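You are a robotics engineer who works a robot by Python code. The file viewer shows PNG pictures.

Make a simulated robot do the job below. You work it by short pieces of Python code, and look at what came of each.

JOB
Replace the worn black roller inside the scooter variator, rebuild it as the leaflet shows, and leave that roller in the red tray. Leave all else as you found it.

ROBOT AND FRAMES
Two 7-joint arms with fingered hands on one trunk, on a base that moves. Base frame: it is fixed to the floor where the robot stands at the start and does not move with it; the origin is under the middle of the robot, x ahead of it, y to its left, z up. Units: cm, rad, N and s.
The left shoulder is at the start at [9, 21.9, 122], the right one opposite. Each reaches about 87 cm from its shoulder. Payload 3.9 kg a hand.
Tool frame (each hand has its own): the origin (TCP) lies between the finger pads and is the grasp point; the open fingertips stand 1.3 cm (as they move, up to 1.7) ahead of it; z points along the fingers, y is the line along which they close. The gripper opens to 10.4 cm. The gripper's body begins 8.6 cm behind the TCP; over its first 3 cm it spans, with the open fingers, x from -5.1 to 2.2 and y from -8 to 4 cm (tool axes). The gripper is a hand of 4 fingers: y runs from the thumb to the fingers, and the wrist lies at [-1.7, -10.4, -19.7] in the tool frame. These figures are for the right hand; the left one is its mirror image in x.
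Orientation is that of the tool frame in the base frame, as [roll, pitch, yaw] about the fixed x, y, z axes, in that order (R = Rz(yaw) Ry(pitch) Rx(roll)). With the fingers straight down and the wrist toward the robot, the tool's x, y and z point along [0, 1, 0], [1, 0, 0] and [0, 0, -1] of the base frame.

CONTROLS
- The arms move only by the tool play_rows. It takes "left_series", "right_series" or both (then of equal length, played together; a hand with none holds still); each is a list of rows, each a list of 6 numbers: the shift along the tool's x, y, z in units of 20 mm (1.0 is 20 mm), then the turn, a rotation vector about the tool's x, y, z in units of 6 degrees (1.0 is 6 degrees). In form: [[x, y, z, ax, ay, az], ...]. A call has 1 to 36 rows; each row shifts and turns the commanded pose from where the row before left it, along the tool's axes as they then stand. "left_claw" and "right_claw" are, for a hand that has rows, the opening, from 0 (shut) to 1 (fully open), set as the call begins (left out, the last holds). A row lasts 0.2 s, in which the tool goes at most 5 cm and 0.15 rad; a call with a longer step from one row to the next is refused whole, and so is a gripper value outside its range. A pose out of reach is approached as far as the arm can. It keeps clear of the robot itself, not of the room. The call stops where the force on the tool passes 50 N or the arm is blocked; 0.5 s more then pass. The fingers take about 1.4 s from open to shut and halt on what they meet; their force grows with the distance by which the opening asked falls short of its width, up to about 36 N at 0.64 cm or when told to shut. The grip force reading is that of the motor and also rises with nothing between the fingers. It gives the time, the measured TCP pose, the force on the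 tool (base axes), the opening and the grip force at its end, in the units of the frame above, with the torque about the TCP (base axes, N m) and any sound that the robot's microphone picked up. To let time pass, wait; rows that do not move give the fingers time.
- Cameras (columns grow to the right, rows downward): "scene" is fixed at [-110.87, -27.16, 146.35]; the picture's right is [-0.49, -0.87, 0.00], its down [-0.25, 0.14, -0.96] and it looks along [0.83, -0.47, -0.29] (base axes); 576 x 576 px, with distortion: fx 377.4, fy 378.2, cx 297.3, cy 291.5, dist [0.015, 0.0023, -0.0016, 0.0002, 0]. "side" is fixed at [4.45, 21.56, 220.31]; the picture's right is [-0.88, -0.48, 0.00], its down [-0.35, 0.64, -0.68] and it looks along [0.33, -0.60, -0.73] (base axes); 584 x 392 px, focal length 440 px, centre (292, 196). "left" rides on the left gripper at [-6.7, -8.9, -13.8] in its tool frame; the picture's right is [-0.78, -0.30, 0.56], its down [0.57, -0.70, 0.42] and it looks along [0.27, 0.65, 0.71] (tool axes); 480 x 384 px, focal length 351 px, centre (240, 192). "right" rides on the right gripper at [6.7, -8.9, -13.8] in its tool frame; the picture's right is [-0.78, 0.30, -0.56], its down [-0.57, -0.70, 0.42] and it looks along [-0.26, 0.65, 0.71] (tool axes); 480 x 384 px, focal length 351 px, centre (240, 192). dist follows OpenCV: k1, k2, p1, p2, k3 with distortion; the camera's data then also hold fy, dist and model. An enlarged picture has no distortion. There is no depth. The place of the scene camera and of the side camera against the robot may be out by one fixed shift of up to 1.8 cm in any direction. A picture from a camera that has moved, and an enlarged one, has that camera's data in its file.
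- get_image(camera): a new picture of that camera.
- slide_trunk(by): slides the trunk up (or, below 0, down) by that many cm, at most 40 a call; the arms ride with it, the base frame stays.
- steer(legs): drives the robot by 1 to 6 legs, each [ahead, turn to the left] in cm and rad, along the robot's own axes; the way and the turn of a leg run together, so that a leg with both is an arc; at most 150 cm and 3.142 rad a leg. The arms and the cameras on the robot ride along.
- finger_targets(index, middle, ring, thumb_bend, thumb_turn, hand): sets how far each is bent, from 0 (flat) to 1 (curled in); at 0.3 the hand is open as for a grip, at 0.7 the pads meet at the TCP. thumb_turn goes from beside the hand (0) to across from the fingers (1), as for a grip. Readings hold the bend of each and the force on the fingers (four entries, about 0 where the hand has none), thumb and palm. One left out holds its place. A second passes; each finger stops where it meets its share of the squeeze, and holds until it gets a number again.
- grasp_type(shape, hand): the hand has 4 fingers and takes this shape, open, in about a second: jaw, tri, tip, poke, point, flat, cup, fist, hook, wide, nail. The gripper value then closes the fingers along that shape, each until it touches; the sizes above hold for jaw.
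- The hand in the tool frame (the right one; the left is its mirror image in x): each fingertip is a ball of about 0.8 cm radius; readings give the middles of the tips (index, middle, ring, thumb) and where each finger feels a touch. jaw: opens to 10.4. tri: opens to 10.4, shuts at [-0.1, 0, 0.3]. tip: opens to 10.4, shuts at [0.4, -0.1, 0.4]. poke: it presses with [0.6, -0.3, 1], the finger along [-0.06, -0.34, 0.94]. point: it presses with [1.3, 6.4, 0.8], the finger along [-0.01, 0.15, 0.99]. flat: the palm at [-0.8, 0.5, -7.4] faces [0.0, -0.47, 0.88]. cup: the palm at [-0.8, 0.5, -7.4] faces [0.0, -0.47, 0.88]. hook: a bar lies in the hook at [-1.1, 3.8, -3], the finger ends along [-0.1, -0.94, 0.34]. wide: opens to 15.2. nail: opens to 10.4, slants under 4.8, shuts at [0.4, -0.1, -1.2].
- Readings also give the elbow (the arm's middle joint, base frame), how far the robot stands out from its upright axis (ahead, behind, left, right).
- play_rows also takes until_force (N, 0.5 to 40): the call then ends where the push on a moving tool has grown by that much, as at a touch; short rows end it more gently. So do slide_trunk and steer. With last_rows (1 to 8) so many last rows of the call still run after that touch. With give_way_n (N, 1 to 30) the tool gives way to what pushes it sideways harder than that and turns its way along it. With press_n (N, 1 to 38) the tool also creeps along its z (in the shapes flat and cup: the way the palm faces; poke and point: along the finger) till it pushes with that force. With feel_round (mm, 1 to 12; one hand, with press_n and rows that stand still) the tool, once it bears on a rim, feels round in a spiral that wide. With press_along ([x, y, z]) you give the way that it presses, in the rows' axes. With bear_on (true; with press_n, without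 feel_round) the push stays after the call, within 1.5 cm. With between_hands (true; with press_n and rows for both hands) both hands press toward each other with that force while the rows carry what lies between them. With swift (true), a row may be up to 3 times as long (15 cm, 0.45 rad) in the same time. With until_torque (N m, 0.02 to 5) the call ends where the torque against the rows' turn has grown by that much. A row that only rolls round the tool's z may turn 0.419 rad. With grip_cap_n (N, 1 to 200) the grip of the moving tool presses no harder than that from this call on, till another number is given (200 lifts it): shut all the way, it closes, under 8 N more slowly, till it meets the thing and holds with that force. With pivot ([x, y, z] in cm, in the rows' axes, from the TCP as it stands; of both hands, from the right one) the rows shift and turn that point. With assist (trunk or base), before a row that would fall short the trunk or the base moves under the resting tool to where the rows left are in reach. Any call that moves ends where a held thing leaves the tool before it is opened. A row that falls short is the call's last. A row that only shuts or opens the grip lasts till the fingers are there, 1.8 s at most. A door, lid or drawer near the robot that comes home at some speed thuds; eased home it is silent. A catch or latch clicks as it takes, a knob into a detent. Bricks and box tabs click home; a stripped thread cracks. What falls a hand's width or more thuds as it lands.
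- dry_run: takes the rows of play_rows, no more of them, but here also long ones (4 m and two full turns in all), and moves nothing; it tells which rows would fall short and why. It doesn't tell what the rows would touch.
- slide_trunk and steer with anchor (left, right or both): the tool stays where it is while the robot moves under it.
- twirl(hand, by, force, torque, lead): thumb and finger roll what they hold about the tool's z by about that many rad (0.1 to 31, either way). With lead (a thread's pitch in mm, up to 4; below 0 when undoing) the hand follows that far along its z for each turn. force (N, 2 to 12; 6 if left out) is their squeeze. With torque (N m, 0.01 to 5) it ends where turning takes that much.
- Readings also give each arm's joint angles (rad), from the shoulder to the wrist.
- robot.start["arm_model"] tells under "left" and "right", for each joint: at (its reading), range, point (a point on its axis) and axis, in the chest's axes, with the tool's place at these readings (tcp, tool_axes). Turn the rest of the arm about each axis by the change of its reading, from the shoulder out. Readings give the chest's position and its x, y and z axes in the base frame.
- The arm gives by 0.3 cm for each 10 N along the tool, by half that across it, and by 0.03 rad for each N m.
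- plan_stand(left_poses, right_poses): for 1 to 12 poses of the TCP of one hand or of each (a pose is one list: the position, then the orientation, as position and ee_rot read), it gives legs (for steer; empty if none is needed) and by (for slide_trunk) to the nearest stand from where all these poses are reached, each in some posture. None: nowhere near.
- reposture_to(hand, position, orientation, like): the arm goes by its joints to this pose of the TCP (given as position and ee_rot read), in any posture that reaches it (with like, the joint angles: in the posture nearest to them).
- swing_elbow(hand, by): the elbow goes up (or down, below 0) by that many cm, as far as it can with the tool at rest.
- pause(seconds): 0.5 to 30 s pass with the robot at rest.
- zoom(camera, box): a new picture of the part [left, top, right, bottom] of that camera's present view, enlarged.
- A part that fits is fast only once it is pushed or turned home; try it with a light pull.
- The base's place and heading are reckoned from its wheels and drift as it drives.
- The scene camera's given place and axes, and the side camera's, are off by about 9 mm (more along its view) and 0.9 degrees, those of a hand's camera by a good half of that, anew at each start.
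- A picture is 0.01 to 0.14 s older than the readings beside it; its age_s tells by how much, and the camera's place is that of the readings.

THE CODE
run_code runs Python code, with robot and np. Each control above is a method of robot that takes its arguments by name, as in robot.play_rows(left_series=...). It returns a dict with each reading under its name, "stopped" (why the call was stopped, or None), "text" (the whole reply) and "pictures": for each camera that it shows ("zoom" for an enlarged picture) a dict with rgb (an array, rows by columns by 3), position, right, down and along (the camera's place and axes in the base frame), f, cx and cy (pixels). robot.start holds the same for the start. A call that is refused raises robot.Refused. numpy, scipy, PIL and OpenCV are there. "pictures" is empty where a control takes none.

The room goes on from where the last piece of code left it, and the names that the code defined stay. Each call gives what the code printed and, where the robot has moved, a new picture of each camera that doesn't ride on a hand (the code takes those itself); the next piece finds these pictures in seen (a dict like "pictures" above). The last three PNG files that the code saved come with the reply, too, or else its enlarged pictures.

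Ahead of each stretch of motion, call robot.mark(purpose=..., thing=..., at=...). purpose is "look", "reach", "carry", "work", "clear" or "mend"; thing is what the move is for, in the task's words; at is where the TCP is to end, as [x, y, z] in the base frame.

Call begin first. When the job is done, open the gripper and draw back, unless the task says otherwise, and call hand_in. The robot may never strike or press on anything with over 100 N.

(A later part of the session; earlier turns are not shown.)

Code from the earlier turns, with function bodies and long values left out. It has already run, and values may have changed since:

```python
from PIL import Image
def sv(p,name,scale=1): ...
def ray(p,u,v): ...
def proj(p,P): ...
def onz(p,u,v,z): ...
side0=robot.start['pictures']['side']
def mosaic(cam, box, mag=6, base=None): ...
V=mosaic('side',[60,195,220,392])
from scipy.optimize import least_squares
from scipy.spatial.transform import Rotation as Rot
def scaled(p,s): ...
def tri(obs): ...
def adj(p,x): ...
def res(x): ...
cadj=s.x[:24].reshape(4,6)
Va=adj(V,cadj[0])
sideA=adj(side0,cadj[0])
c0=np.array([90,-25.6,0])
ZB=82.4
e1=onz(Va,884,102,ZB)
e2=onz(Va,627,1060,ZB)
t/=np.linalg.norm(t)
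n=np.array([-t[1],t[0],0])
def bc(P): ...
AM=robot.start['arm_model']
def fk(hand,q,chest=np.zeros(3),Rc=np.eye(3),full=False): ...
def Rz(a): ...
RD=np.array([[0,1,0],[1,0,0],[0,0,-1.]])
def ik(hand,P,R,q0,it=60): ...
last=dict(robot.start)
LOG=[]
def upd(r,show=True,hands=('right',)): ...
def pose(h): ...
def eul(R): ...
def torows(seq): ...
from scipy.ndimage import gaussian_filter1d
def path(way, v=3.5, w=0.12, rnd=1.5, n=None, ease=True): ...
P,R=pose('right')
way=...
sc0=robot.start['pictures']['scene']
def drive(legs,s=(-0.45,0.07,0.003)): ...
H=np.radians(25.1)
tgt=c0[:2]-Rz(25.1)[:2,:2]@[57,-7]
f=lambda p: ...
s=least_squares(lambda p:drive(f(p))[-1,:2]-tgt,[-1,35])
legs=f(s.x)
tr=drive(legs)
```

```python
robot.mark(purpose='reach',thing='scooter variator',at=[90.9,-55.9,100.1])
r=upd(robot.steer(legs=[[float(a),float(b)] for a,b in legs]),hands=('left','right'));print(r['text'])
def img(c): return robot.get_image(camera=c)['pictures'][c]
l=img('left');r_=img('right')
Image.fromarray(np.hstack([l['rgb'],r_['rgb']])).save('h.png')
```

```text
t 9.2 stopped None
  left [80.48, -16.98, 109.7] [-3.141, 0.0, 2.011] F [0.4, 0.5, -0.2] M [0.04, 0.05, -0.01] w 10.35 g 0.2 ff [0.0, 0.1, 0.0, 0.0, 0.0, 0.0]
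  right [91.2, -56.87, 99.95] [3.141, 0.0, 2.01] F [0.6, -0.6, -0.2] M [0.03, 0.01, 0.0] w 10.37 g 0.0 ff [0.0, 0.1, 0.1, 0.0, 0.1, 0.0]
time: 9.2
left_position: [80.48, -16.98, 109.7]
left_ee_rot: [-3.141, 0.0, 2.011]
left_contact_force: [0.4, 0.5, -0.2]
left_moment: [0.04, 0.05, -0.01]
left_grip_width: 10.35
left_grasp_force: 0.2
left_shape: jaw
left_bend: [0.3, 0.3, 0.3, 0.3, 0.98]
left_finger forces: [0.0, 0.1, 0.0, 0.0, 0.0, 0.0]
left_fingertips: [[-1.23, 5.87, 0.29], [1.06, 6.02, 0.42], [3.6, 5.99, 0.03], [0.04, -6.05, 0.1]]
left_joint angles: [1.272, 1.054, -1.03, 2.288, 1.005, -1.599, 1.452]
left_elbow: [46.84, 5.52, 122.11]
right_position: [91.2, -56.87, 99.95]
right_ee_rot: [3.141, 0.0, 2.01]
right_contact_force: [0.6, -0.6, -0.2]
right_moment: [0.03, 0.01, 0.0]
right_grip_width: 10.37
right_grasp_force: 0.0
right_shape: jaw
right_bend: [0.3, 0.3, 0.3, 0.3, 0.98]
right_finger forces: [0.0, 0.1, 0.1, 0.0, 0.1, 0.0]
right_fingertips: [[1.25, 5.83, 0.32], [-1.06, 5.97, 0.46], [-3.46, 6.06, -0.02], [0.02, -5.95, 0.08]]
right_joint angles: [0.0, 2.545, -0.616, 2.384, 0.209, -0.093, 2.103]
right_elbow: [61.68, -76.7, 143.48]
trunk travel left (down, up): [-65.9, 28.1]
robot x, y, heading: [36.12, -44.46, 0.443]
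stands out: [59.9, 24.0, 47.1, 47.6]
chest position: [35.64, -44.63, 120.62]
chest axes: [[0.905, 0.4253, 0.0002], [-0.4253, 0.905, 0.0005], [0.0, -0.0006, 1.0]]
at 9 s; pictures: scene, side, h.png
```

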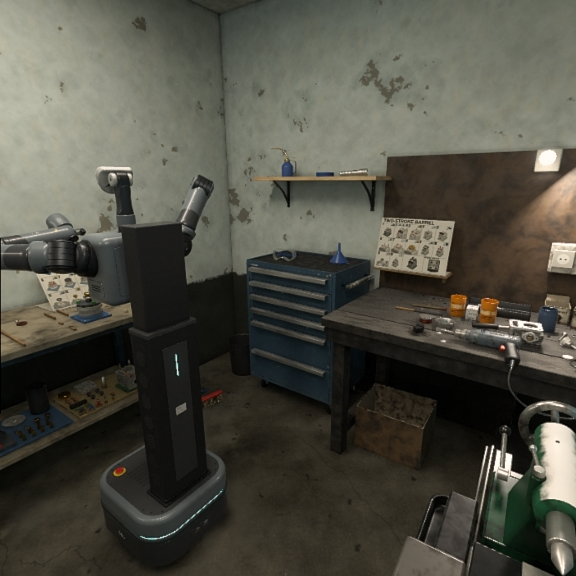

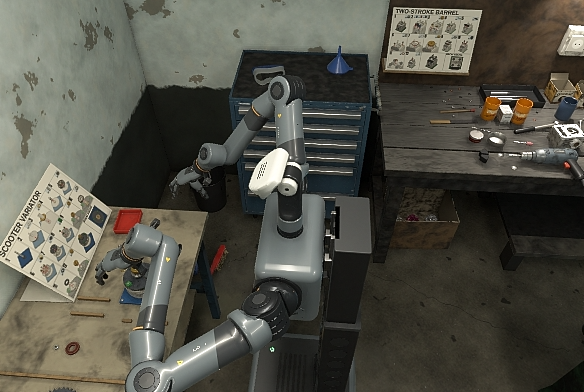

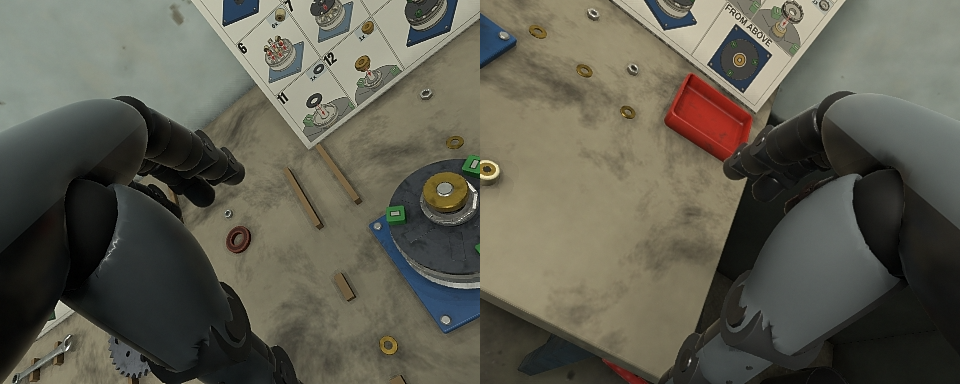

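```python
def shot(c,box,mag=4):
    P=mosaic(c,box,mag)
    if c in('left','right'):
        P['tool']=pose(c);P['hand']=c
    return P
L1=shot('left',[270,80,480,384],4); sv(L1,'l1.png')
L1b=shot('left',[200,0,480,160],6); sv(L1b,'l1b.png')
R1=shot('right',[0,0,290,200],4); sv(R1,'r1.png')
```

```text
at 9 s; pictures: l1.png, l1b.png, r1.png
```

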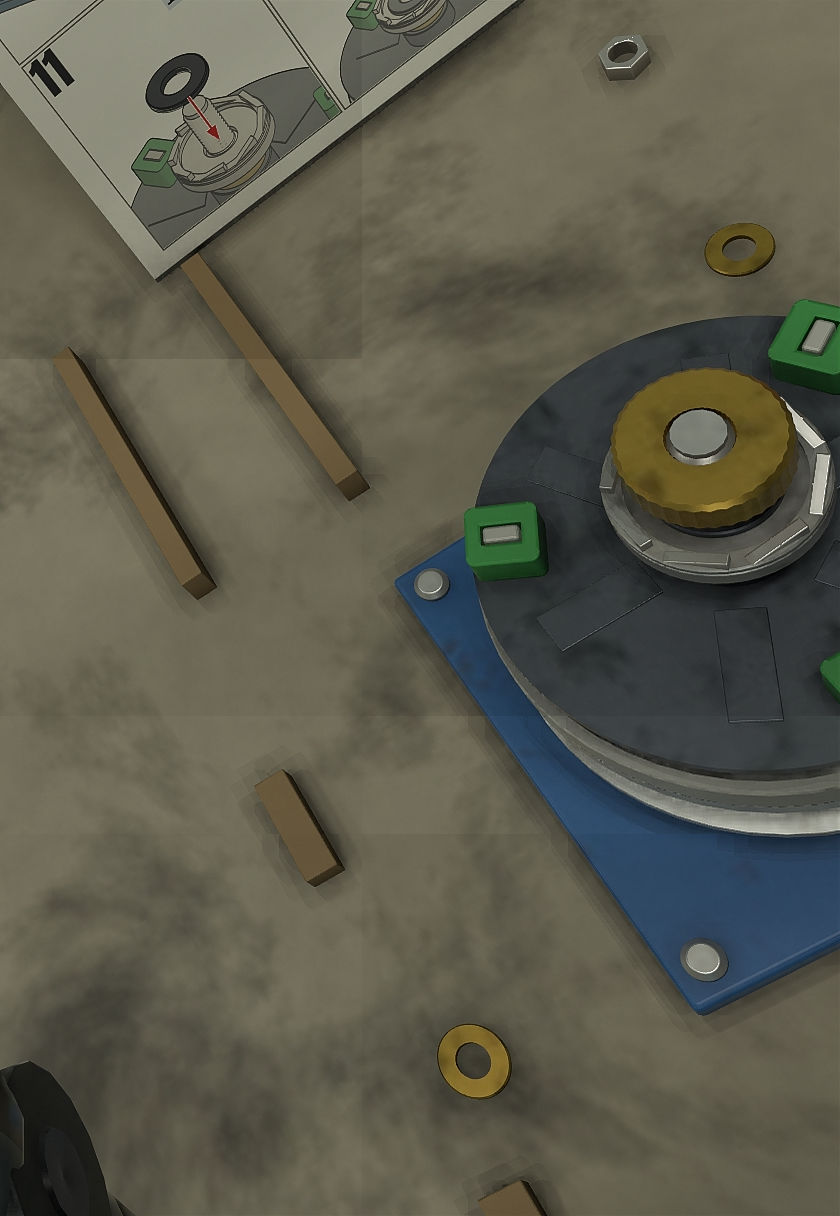

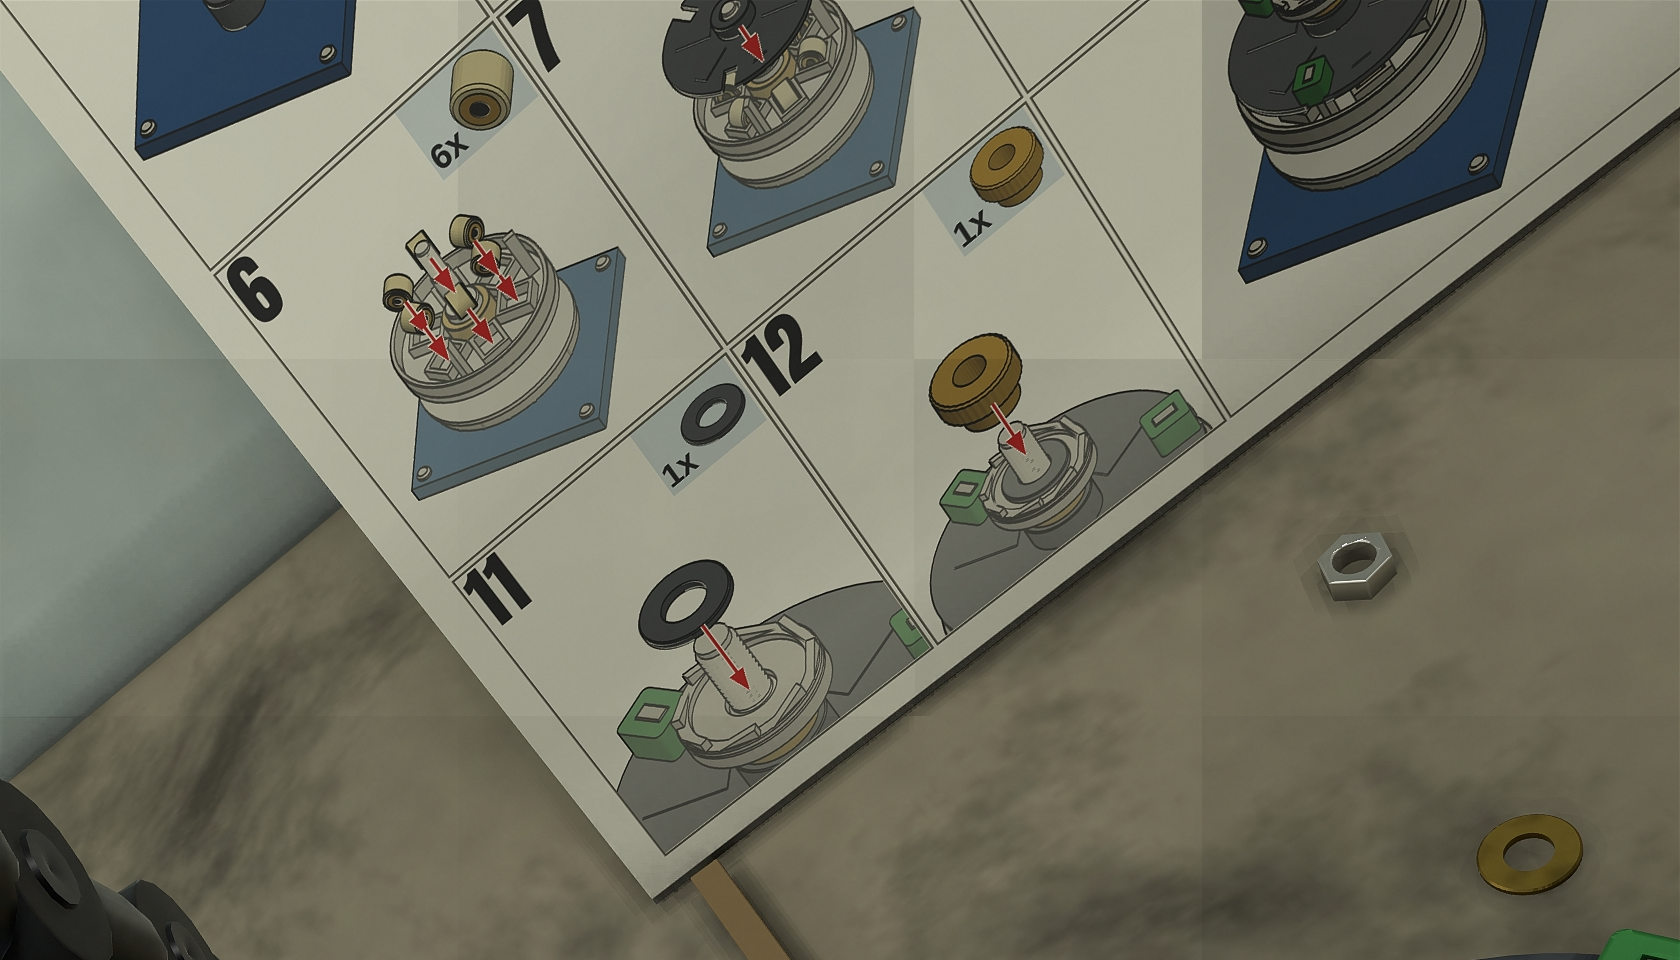

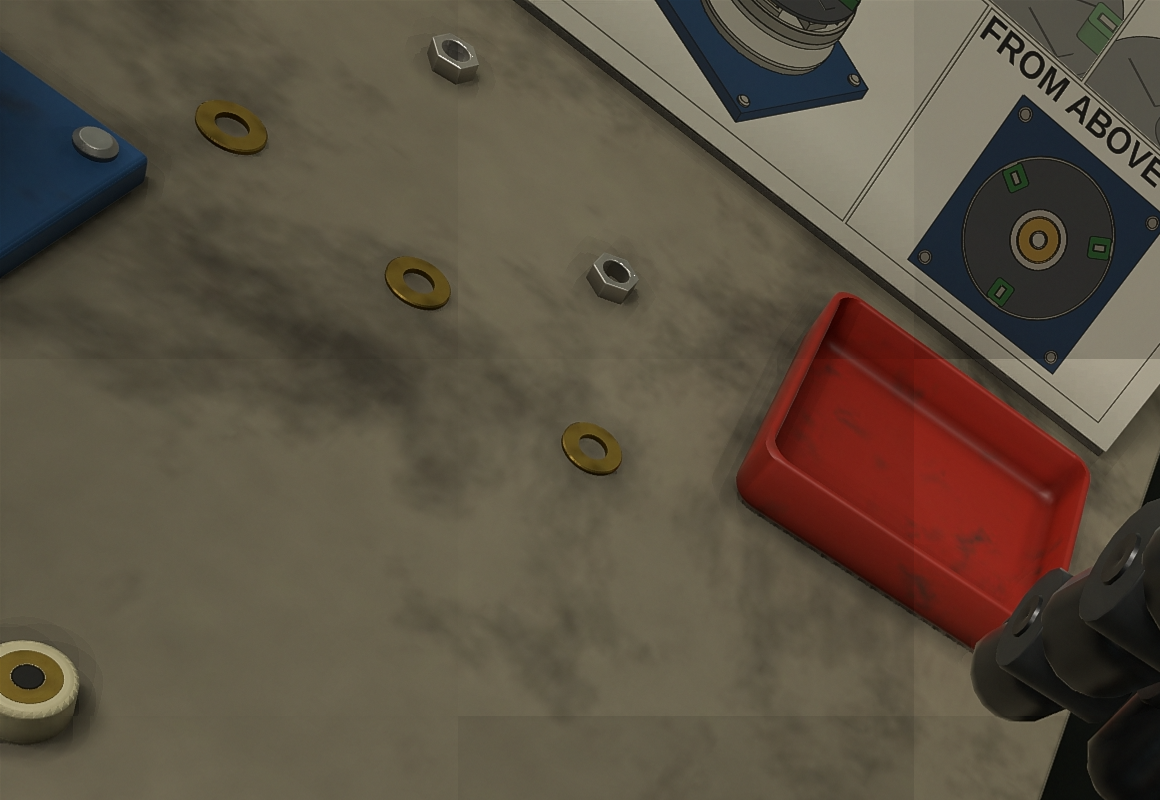

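```python
for k,(P,uv,z) in dict(top=(L1,(698,433),95.05),A=(L1,(703,958),83.57),C=(L1,(430,582),83.57),W0=(L1,(473,1060),82.5),W3=(L1,(739,248),82.5),W3r=(R1,(231,125),82.5),roller=(R1,(28,677),83.86),W1=(R1,(592,447),82.5),W2=(R1,(418,281),82.5)).items():
    X=onz(P,*uv,z);print(k,np.round(X,2),bc(X))
print(tri([(L1,(739,248)),(R1,(231,125))]),tri([(L1,(624,50)),(R1,(453,50))]))
HB=25.2;RB=Rz(HB);OB=np.array([90.0,-25.6,0])
def W(u,w,z): return OB+RB@np.array([u,w,z],float)
def B(P): return (np.asarray(P)-OB)@RB
def RT(yaw=0,tx=0,ty=0): return RB@Rz(yaw)@RD@Rot.from_euler('y',ty,degrees=True).as_matrix()@Rot.from_euler('x',tx,degrees=True).as_matrix()
camL=np.array([-6.7,-8.9,-13.8]);dL=np.array([.27,.65,.71])+np.array([-.78,-.3,.56])*(370-240)/351+np.array([.57,-.7,.42])*(150-192)/351;dL/=np.linalg.norm(dL)
C=W(-8,37,107);d=W(0,0,92)-C;d/=np.linalg.norm(d)
s=least_squares(lambda p:RT(p[0],p[1])@dL-d,[-80,-20]);print(s.x,s.cost)
RL=RT(*s.x);PL=C-RL@camL;print(B(PL),PL, B(PL+RL@[1.7,-10.4,-19.7]))
print(robot.dry_run(left_series=torows([pose('left'),(PL,RL)]))['text'])
```

```text
top [ 89.6  -26.06  95.05] [-0.6 -0.3 95. ]
A [ 81.7  -23.23  83.57] [-6.5  5.7 83.6]
C [ 92.33 -18.2   83.57] [ 5.3  5.7 83.6]
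W0 [ 79.55 -17.44  82.5 ] [-6.  11.8 82.5]
W3 [101.59 -27.86  82.5 ] [ 9.5 -7.  82.5]
W3r [102.43 -26.97  82.5 ] [10.7 -6.5 82.5]
roller [ 89.66 -41.12  83.86] [ -6.9 -13.9  83.9]
W1 [106.38 -39.16  82.5 ] [  9.1 -19.2  82.5]
W2 [104.64 -32.76  82.5 ] [ 10.2 -12.7  82.5]
(array([101.42879471, -27.85923098,  83.35435908]), [0.33, 0.33]) (array([109.26630287, -26.32432004,  84.02289692]), [0.28, 0.28])
[-72.7817652  -32.62877324] 7.905863746860162e-20
[  2.8210566   24.716371   100.17671687] [ 82.02884939  -2.0348114  100.17671687] [ -1.29208301  43.7318327  111.16008151]
every row is in reach
left fingertips at the last pose, as now bent (base frame): [[84.6, -6.6, 103.1], [86.3, -5.1, 103.1], [88.0, -3.3, 103.5], [78.6, 1.7, 96.9]]
at 9 s; pictures: scene, side
```

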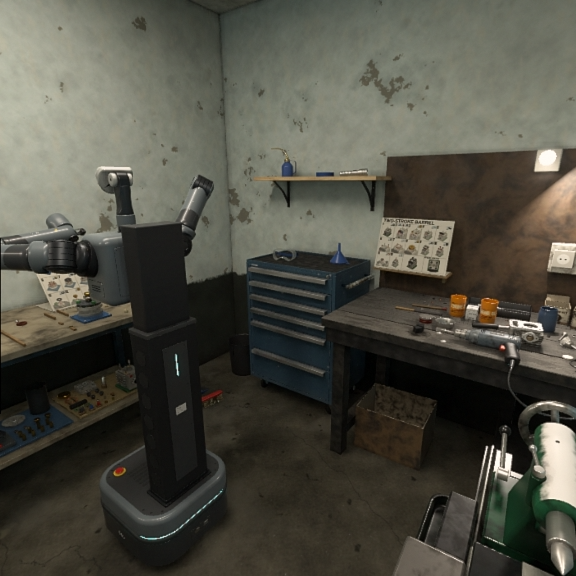

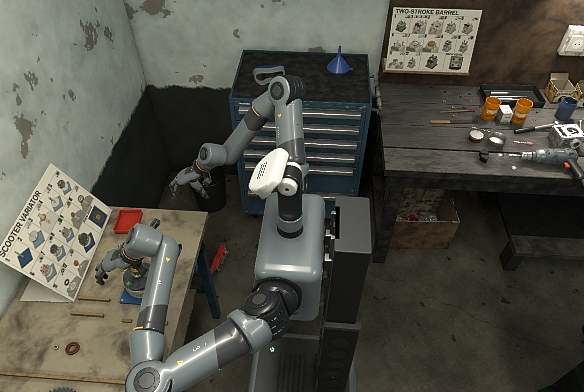

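```python
def mark(purpose,thing,P): robot.mark(purpose=purpose,thing=thing,at=[round(float(a),1) for a in P])
mark('reach','brass nut of the variator',W(0,0,95))
r=upd(robot.grasp_type(shape='tip',hand='right'));print(r['right_fingertips'],r['right_bend'])
wl=[pose('left'),(PL,RL)];wr=[pose('right'),(W(-2,-7,103),RT(0))]
nL=len(path(wl))-1;nR=len(path(wr))-1;N=max(nL,nR)
r=upd(robot.play_rows(left_series=torows(path(wl,n=N)),right_series=torows(path(wr,n=N)),left_claw=0.3,right_claw=0.5),hands=('left','right'))
print(r['right_fingertips'],r['right_bend'],r['right_joint angles'],r['right_elbow'],B(pose('right')[0]),B(pose('left')[0]),r['chest position'])
def both(name='h.png'):
    Image.fromarray(np.hstack([img('left')['rgb'],img('right')['rgb']])).resize((1440,576),Image.LANCZOS).save(name)
both()
```

```text
t 10.1 stopped None
  right [91.23, -56.75, 100.15] [3.141, 0.0, 2.01] F [-0.3, 0.6, 0.1] M [-0.03, -0.02, 0.0] w 9.83 g 0.0 ff [0.0, 0.0, 0.0, 0.1, 0.0, 0.0]
[[1.2, 5.79, 0.3], [-1.09, -0.35, -4.08], [-3.04, -0.66, -4.93], [0.02, -5.95, 0.08]] [0.32, 0.9, 0.92, 0.3, 0.98]
t 13.5 stopped None
  left [81.96, -2.15, 100.27] [2.573, -0.002, 0.74] F [-0.4, 0.3, 0.4] M [0.0, 0.01, -0.01] w 3.14 g 0.2 ff [0.1, 0.1, 0.0, 0.0, 0.0, 0.1]
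  right [91.24, -32.87, 102.86] [3.141, 0.0, 2.01] F [-0.2, -0.8, -0.3] M [-0.02, 0.0, 0.06] w 5.08 g 0.0 ff [0.1, 0.0, 0.1, 0.0, 0.0, 0.0]
[[0.9, 3.29, 0.49], [-1.11, -0.3, -4.67], [-3.02, -0.66, -5.34], [-0.01, -3.45, 0.33]] [0.5, 0.93, 0.95, 0.52, 1.0] [-1.023, 2.56, 0.981, 2.154, 1.129, -0.831, 1.583] [73.79, -70.34, 136.4] [ -1.9734299   -7.10605899 102.86      ] [  2.70971489  24.64145988 100.27      ] [35.72, -44.64, 120.7]
at 14 s; pictures: scene, side, h.png
```

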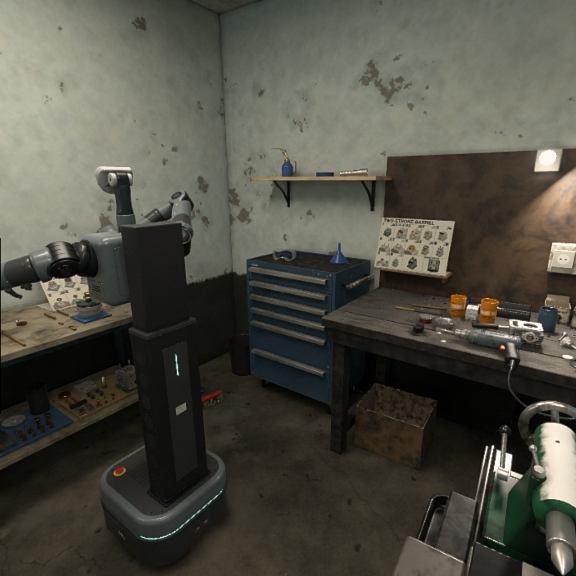

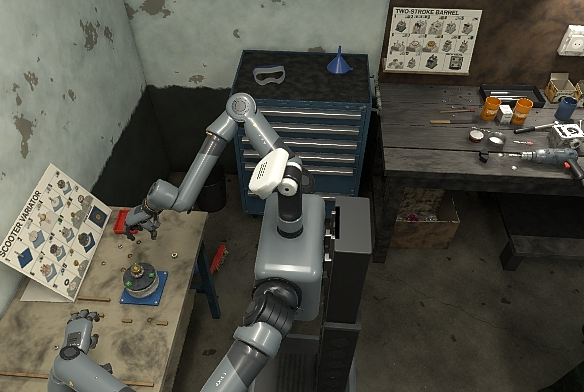

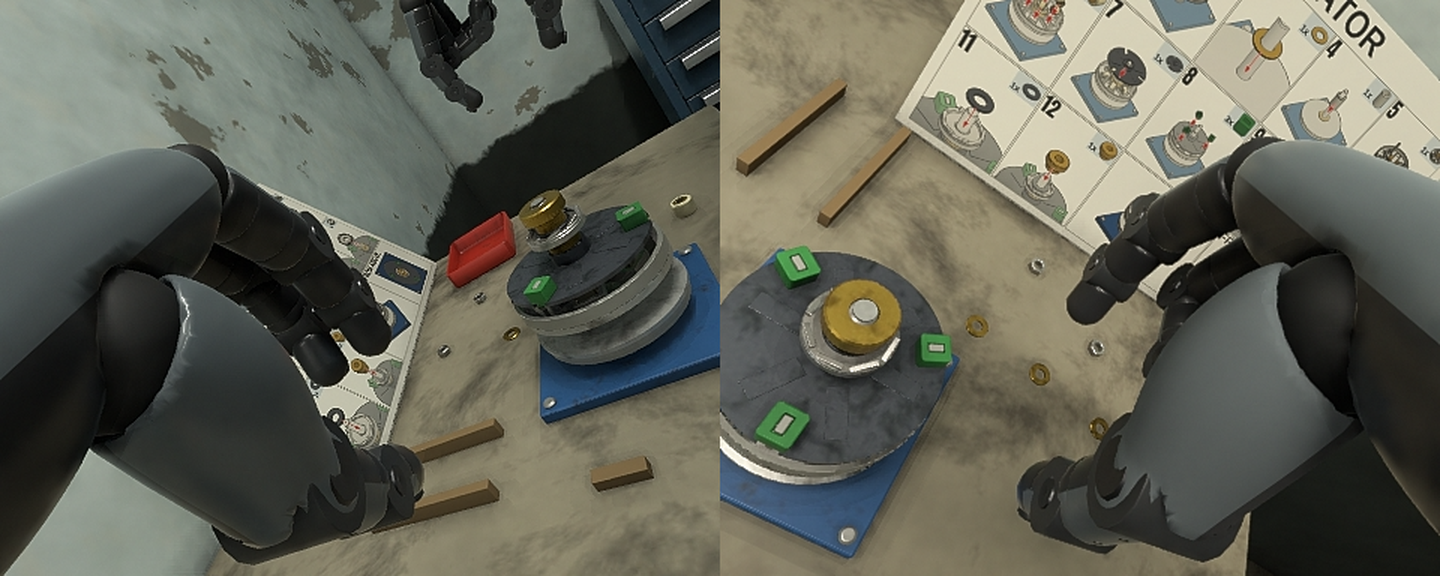

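```python
def dry(way,h='right'):
    t=robot.dry_run(**{h+'_series':torows([pose(h)]+way)})['text'];print(t.split('\n')[0])
dry([(W(0,0,94),RT(0)),(W(0,0,94),RT(40)),(W(0,0,94),RT(-40)),(W(-4.6,0,91),RT(0)),(W(2,4,91),RT(-30)),(W(2,-4,91),RT(30)),(W(-8,-22,83),RT(0))])
dry([(W(2,13,84),RT(0)),(W(-10,13,84),RT(0)),(W(16,8.7,85),RT(0)),(W(15,-28,85),RT(0))])
dry([(W(0,0,89),RT(-30)),(W(0,0,89),RT(-60)),(W(0,0,89),RT(30)),(W(0,0,89),RT(90))])
R2=shot('right',[0,40,280,384],4); sv(R2,'r2.png')
L2=shot('left',[270,100,480,360],5); sv(L2,'l2.png')
```

```text
right hand would fall short: row 1, 2, 3, 4, 5, 6, 7 (row 1: joint 1, 2 at its end (1 is at the shoulder); short by 10.3 cm and 0.0 rad; another posture of the arm reaches the last pose; with assist the robot looks for a place from which the rows are in reach)
right hand would fall short: row 1, 2, 3, 4 (row 1: joint 1, 2 at its end (1 is at the shoulder); short by 26.7 cm and 0.0 rad; another posture of the arm reaches the last pose; with assist the robot looks for a place from which the rows are in reach)
right hand would fall short: row 1, 2, 3, 4 (row 1: joint 1, 2 at its end (1 is at the shoulder); short by 14.7 cm and 0.471 rad; another posture of the arm reaches the last pose; with assist the robot looks for a place from which the rows are in reach)
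at 14 s; pictures: scene, side, r2.png, l2.png
```

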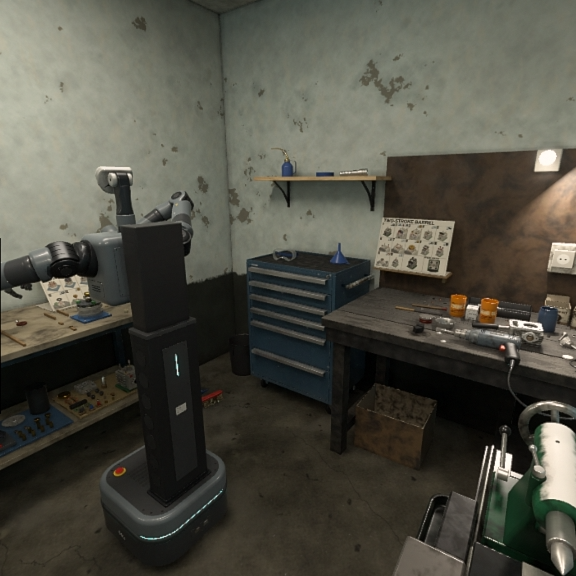

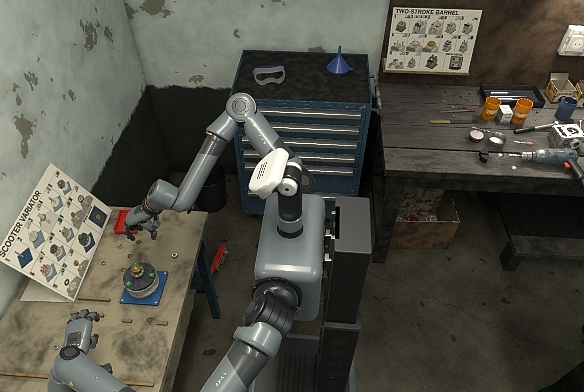

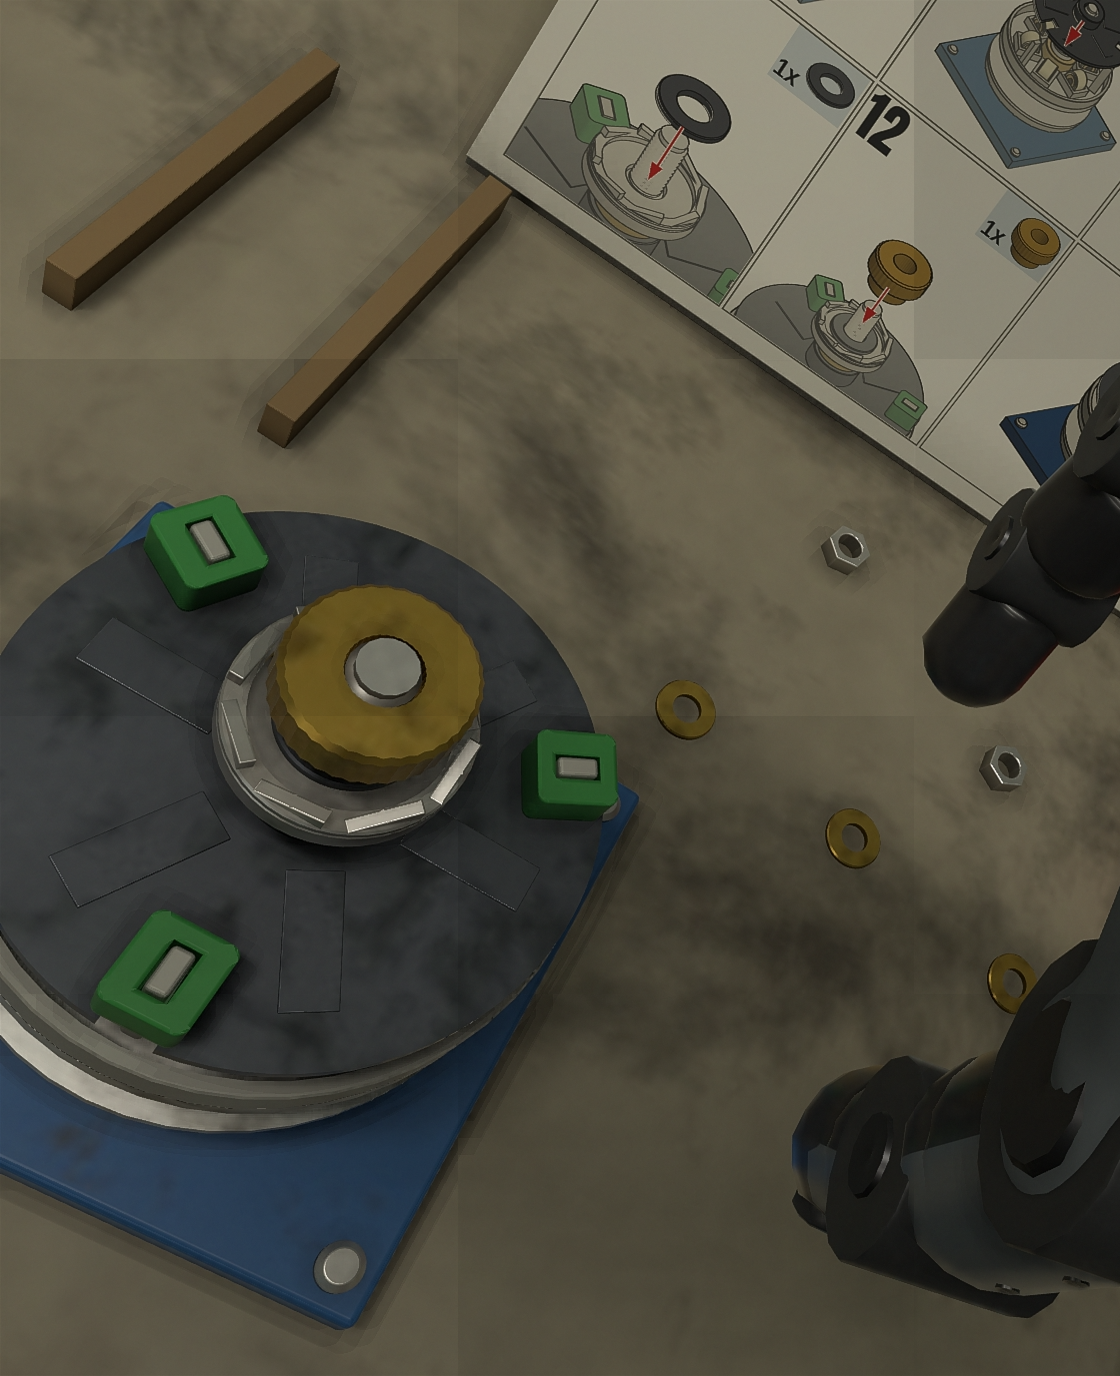

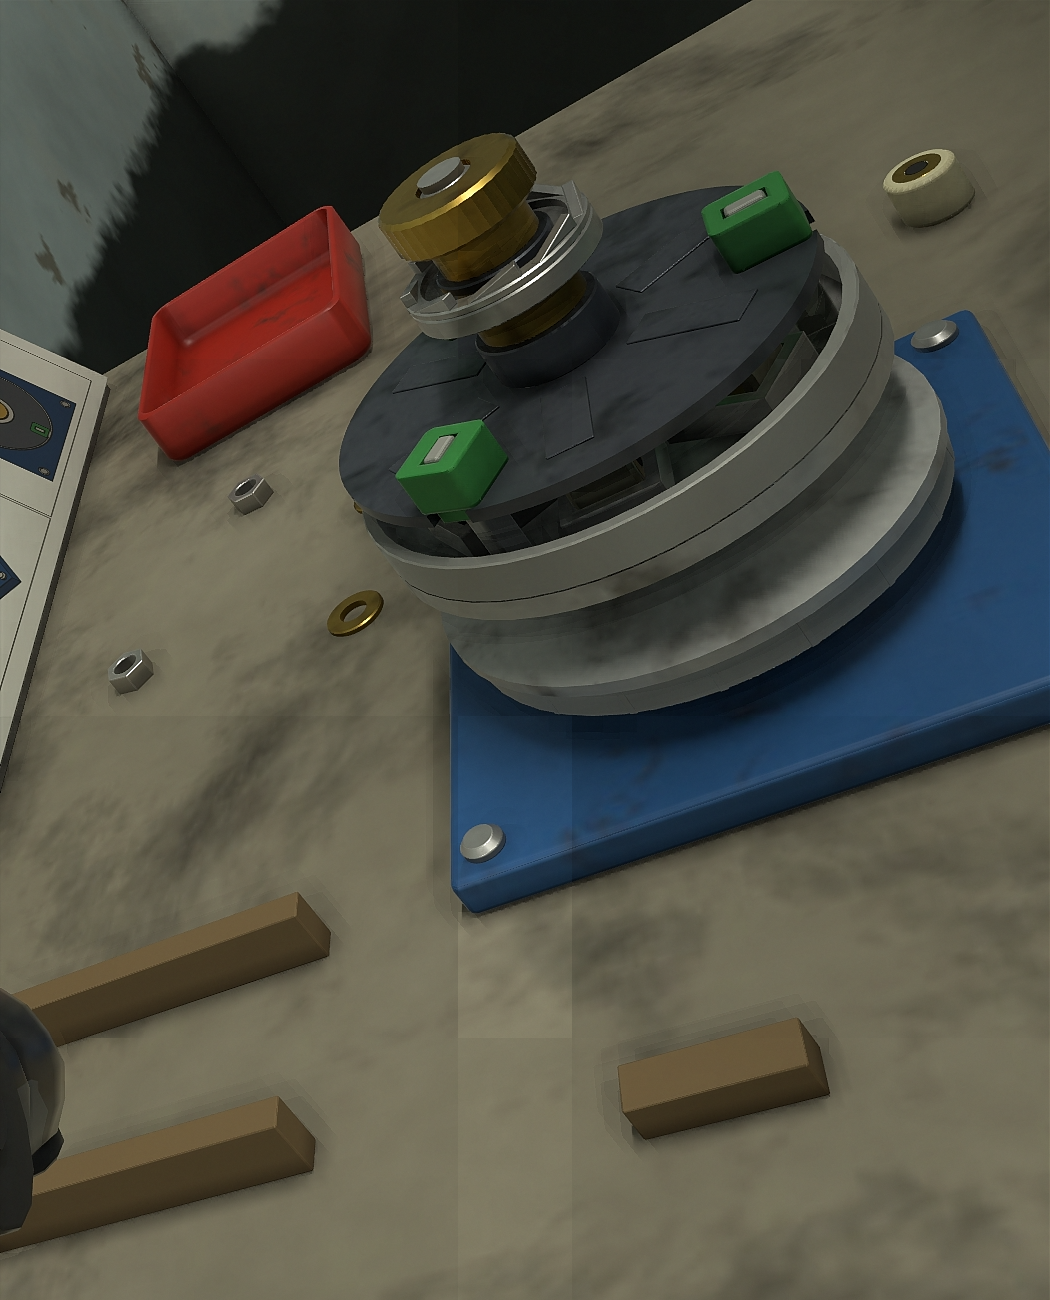

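```python
chest=np.array(last['chest position']);Rc=np.array(last['chest axes']).T
q_now=np.array(last['right_joint angles']);print(fk('right',q_now,chest,Rc)[0],pose('right')[0])
def ikW(P,R,q0,it=80): return ik('right',Rc.T@(P-chest),Rc.T@R,q0,it)
for tgtB in [(-1,-3,105),(-4,-8,108)]:
  for q0 in ([1.3,.5,-1.5,1.7,.7,-1.3,1.6],[1.8,1.1,-2,2,1,-1,1.6]):
    q1,e,mg,el=ikW(W(*tgtB),RT(0),q0);print(tgtB,np.round(q1,2),round(e,2),round(mg,2),np.round(B(chest+Rc@el)))
    for s_ in np.linspace(0,1,9):
        p,R_=fk('right',q_now+(q1-q_now)*s_,chest,Rc);print('   ',np.round(B(p),0),np.round(RB.T@R_[:,2],2),end=';')
    print()
```

```text
[ 91.16786988 -32.95681436 102.99498236] [ 91.24 -32.87 102.86]
(-1, -3, 105) [ 1.39  1.16 -1.33  2.2   0.97 -1.32  1.45] 0.0 0.31 [-27. -36. 125.]
    [ -2.  -7. 103.] [ 0.  0. -1.];    [  1. -19. 109.] [ 0.13 -0.09 -0.99];    [  1. -29. 113.] [ 0.19 -0.11 -0.98];    [ -1. -34. 114.] [ 0.22 -0.05 -0.98];    [ -1. -34. 111.] [ 0.21  0.06 -0.98];    [  0. -30. 108.] [ 0.16  0.16 -0.97];    [  1. -21. 106.] [ 0.09  0.22 -0.97];    [  1. -11. 105.] [ 0.02  0.16 -0.99];    [ -1.  -3. 105.] [-0.  0. -1.];
(-1, -3, 105) [ 1.56  1.19 -1.51  2.21  1.01 -1.22  1.51] 0.0 0.3 [-28. -36. 129.]
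    [ -2.  -7. 103.] [ 0.  0. -1.];    [  1. -20. 109.] [ 0.13 -0.09 -0.99];    [  1. -29. 113.] [ 0.2  -0.09 -0.98];    [ -0. -34. 114.] [ 0.23 -0.02 -0.97];    [ -0. -34. 111.] [ 0.22  0.1  -0.97];    [  1. -28. 109.] [ 0.17  0.21 -0.96];    [  2. -19. 107.] [ 0.09  0.26 -0.96];    [  1. -10. 106.] [ 0.01  0.19 -0.98];    [ -1.  -3. 105.] [-0.  0. -1.];
(-4, -8, 108) [ 1.31  1.38 -1.17  2.35  1.06 -1.32  1.37] 0.0 0.16 [-32. -40. 126.]
    [ -2.  -7. 103.] [ 0.  0. -1.];    [  0. -18. 109.] [ 0.11 -0.1  -0.99];    [ -0. -26. 113.] [ 0.16 -0.14 -0.98];    [ -2. -31. 114.] [ 0.18 -0.1  -0.98];    [ -2. -32. 113.] [ 0.18 -0.02 -0.98];    [ -2. -29. 111.] [ 0.15  0.07 -0.99];    [ -2. -23. 109.] [ 0.09  0.12 -0.99];    [ -2. -15. 108.] [ 0.03  0.11 -0.99];    [ -4.  -8. 108.] [-0.  0. -1.];
(-4, -8, 108) [ 1.58  1.43 -1.47  2.36  1.1  -1.2   1.43] 0.0 0.15 [-33. -39. 130.]
    [ -2.  -7. 103.] [ 0.  0. -1.];    [  0. -18. 109.] [ 0.11 -0.1  -0.99];    [ -0. -27. 113.] [ 0.17 -0.13 -0.98];    [ -1. -31. 114.] [ 0.2  -0.08 -0.98];    [ -2. -32. 113.] [ 0.2   0.02 -0.98];    [ -2. -28. 111.] [ 0.16  0.12 -0.98];    [ -1. -21. 110.] [ 0.1   0.17 -0.98];    [ -2. -14. 109.] [ 0.03  0.14 -0.99];    [ -4.  -8. 108.] [-0.  0. -1.];
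at 14 s; pictures: none, as the robot has not moved
```

```python
Pt=W(-1.0,-2.0,103.5);Rt=RT(12)
q1,e,mg,el=ikW(Pt,Rt,[1.3,.5,-1.5,1.7,.7,-1.3,1.6]);print(q1,e,mg)
mark('reach','brass nut of the variator',W(0,0,95))
try:
    r=upd(robot.reposture_to(hand='right',position=[float(a) for a in Pt],orientation=eul(Rt),like=[float(a) for a in q1]),hands=('left','right'));print(r['right_joint angles'],r['right_fingertips'],B(pose('right')[0]),r['chest position'])
    both()
except robot.Refused as ex: print(ex)
```

```text
[ 1.29693588  1.16253833 -1.268725    2.19222563  0.95027438 -1.19472954
  1.24068259] 3.7212392787531755e-14 0.32104437015968657
t 18.1 stopped None
  left [82.06, -2.1, 100.19] [2.574, -0.002, 0.739] F [0.4, -0.5, 0.2] M [0.0, 0.01, 0.02] w 3.14 g 0.0 ff [0.0, 0.0, 0.0, 0.0, 0.0, 0.0]
  right [89.83, -27.88, 103.38] [-3.138, -0.002, 2.221] F [-0.1, -0.2, -0.4] M [-0.02, 0.01, 0.01] w 5.08 g 0.0 ff [0.0, 0.0, 0.0, 0.1, 0.0, 0.1]
[1.225, 1.143, -1.213, 2.19, 0.92, -1.22, 1.222] [[0.9, 3.29, 0.49], [-1.11, -0.3, -4.67], [-3.02, -0.66, -5.34], [-0.01, -3.45, 0.33]] [ -1.12459738  -1.9906232  103.38      ] [35.73, -44.68, 121.35]
at 18 s; pictures: scene, side, h.png
```

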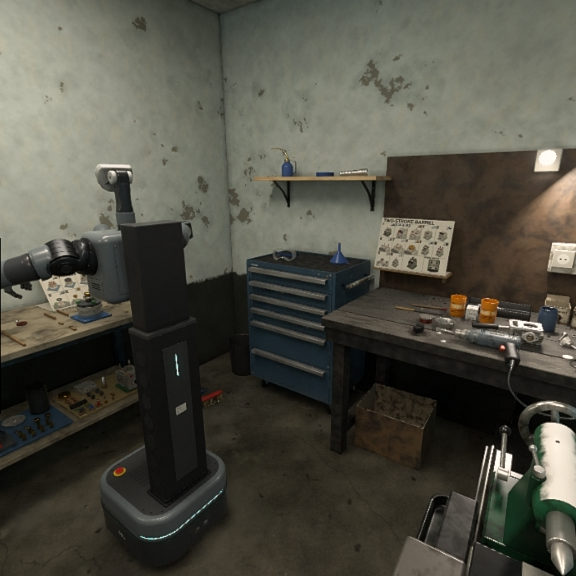

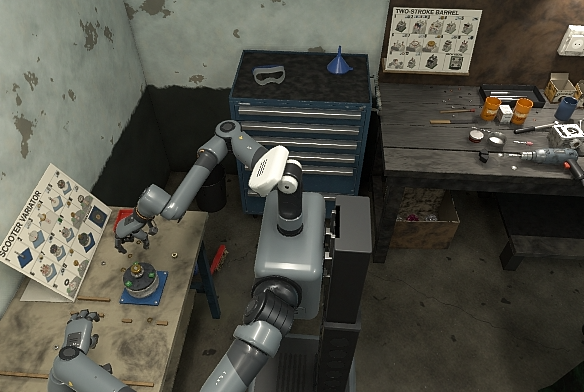

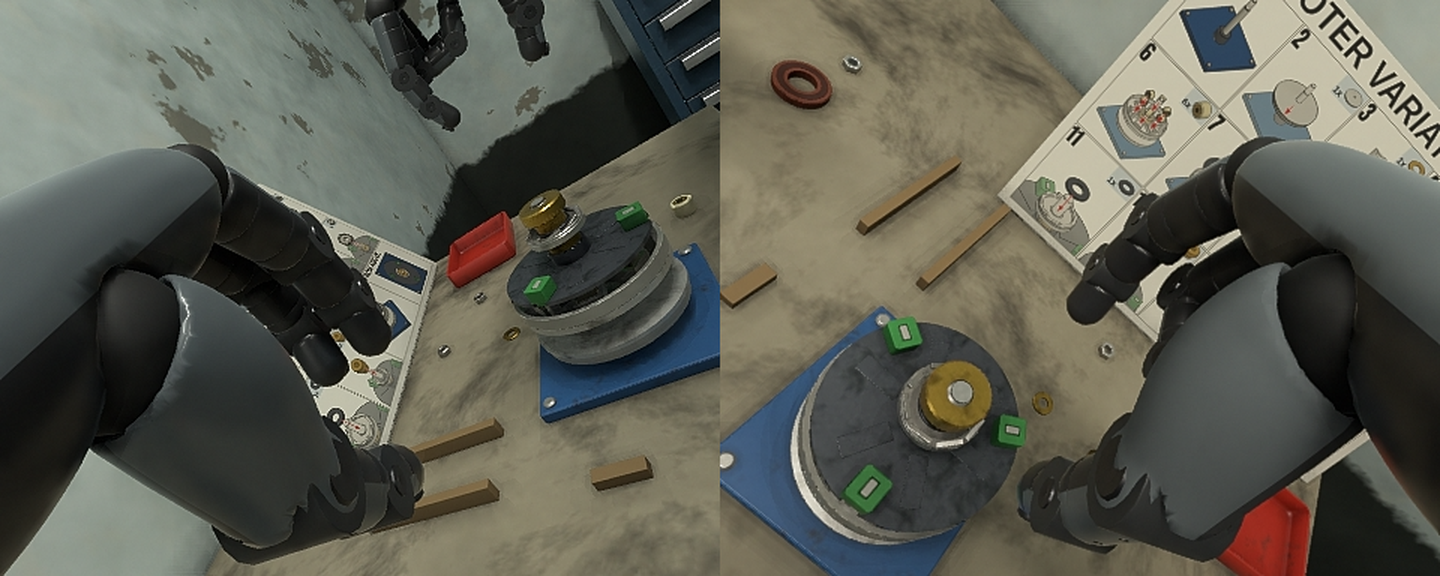

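```python
R3=shot('right',[0,20,290,384],4); sv(R3,'r3.png')
L3=shot('left',[230,0,480,290],4); sv(L3,'l3.png')
```

```text
at 18 s; pictures: r3.png, l3.png
```

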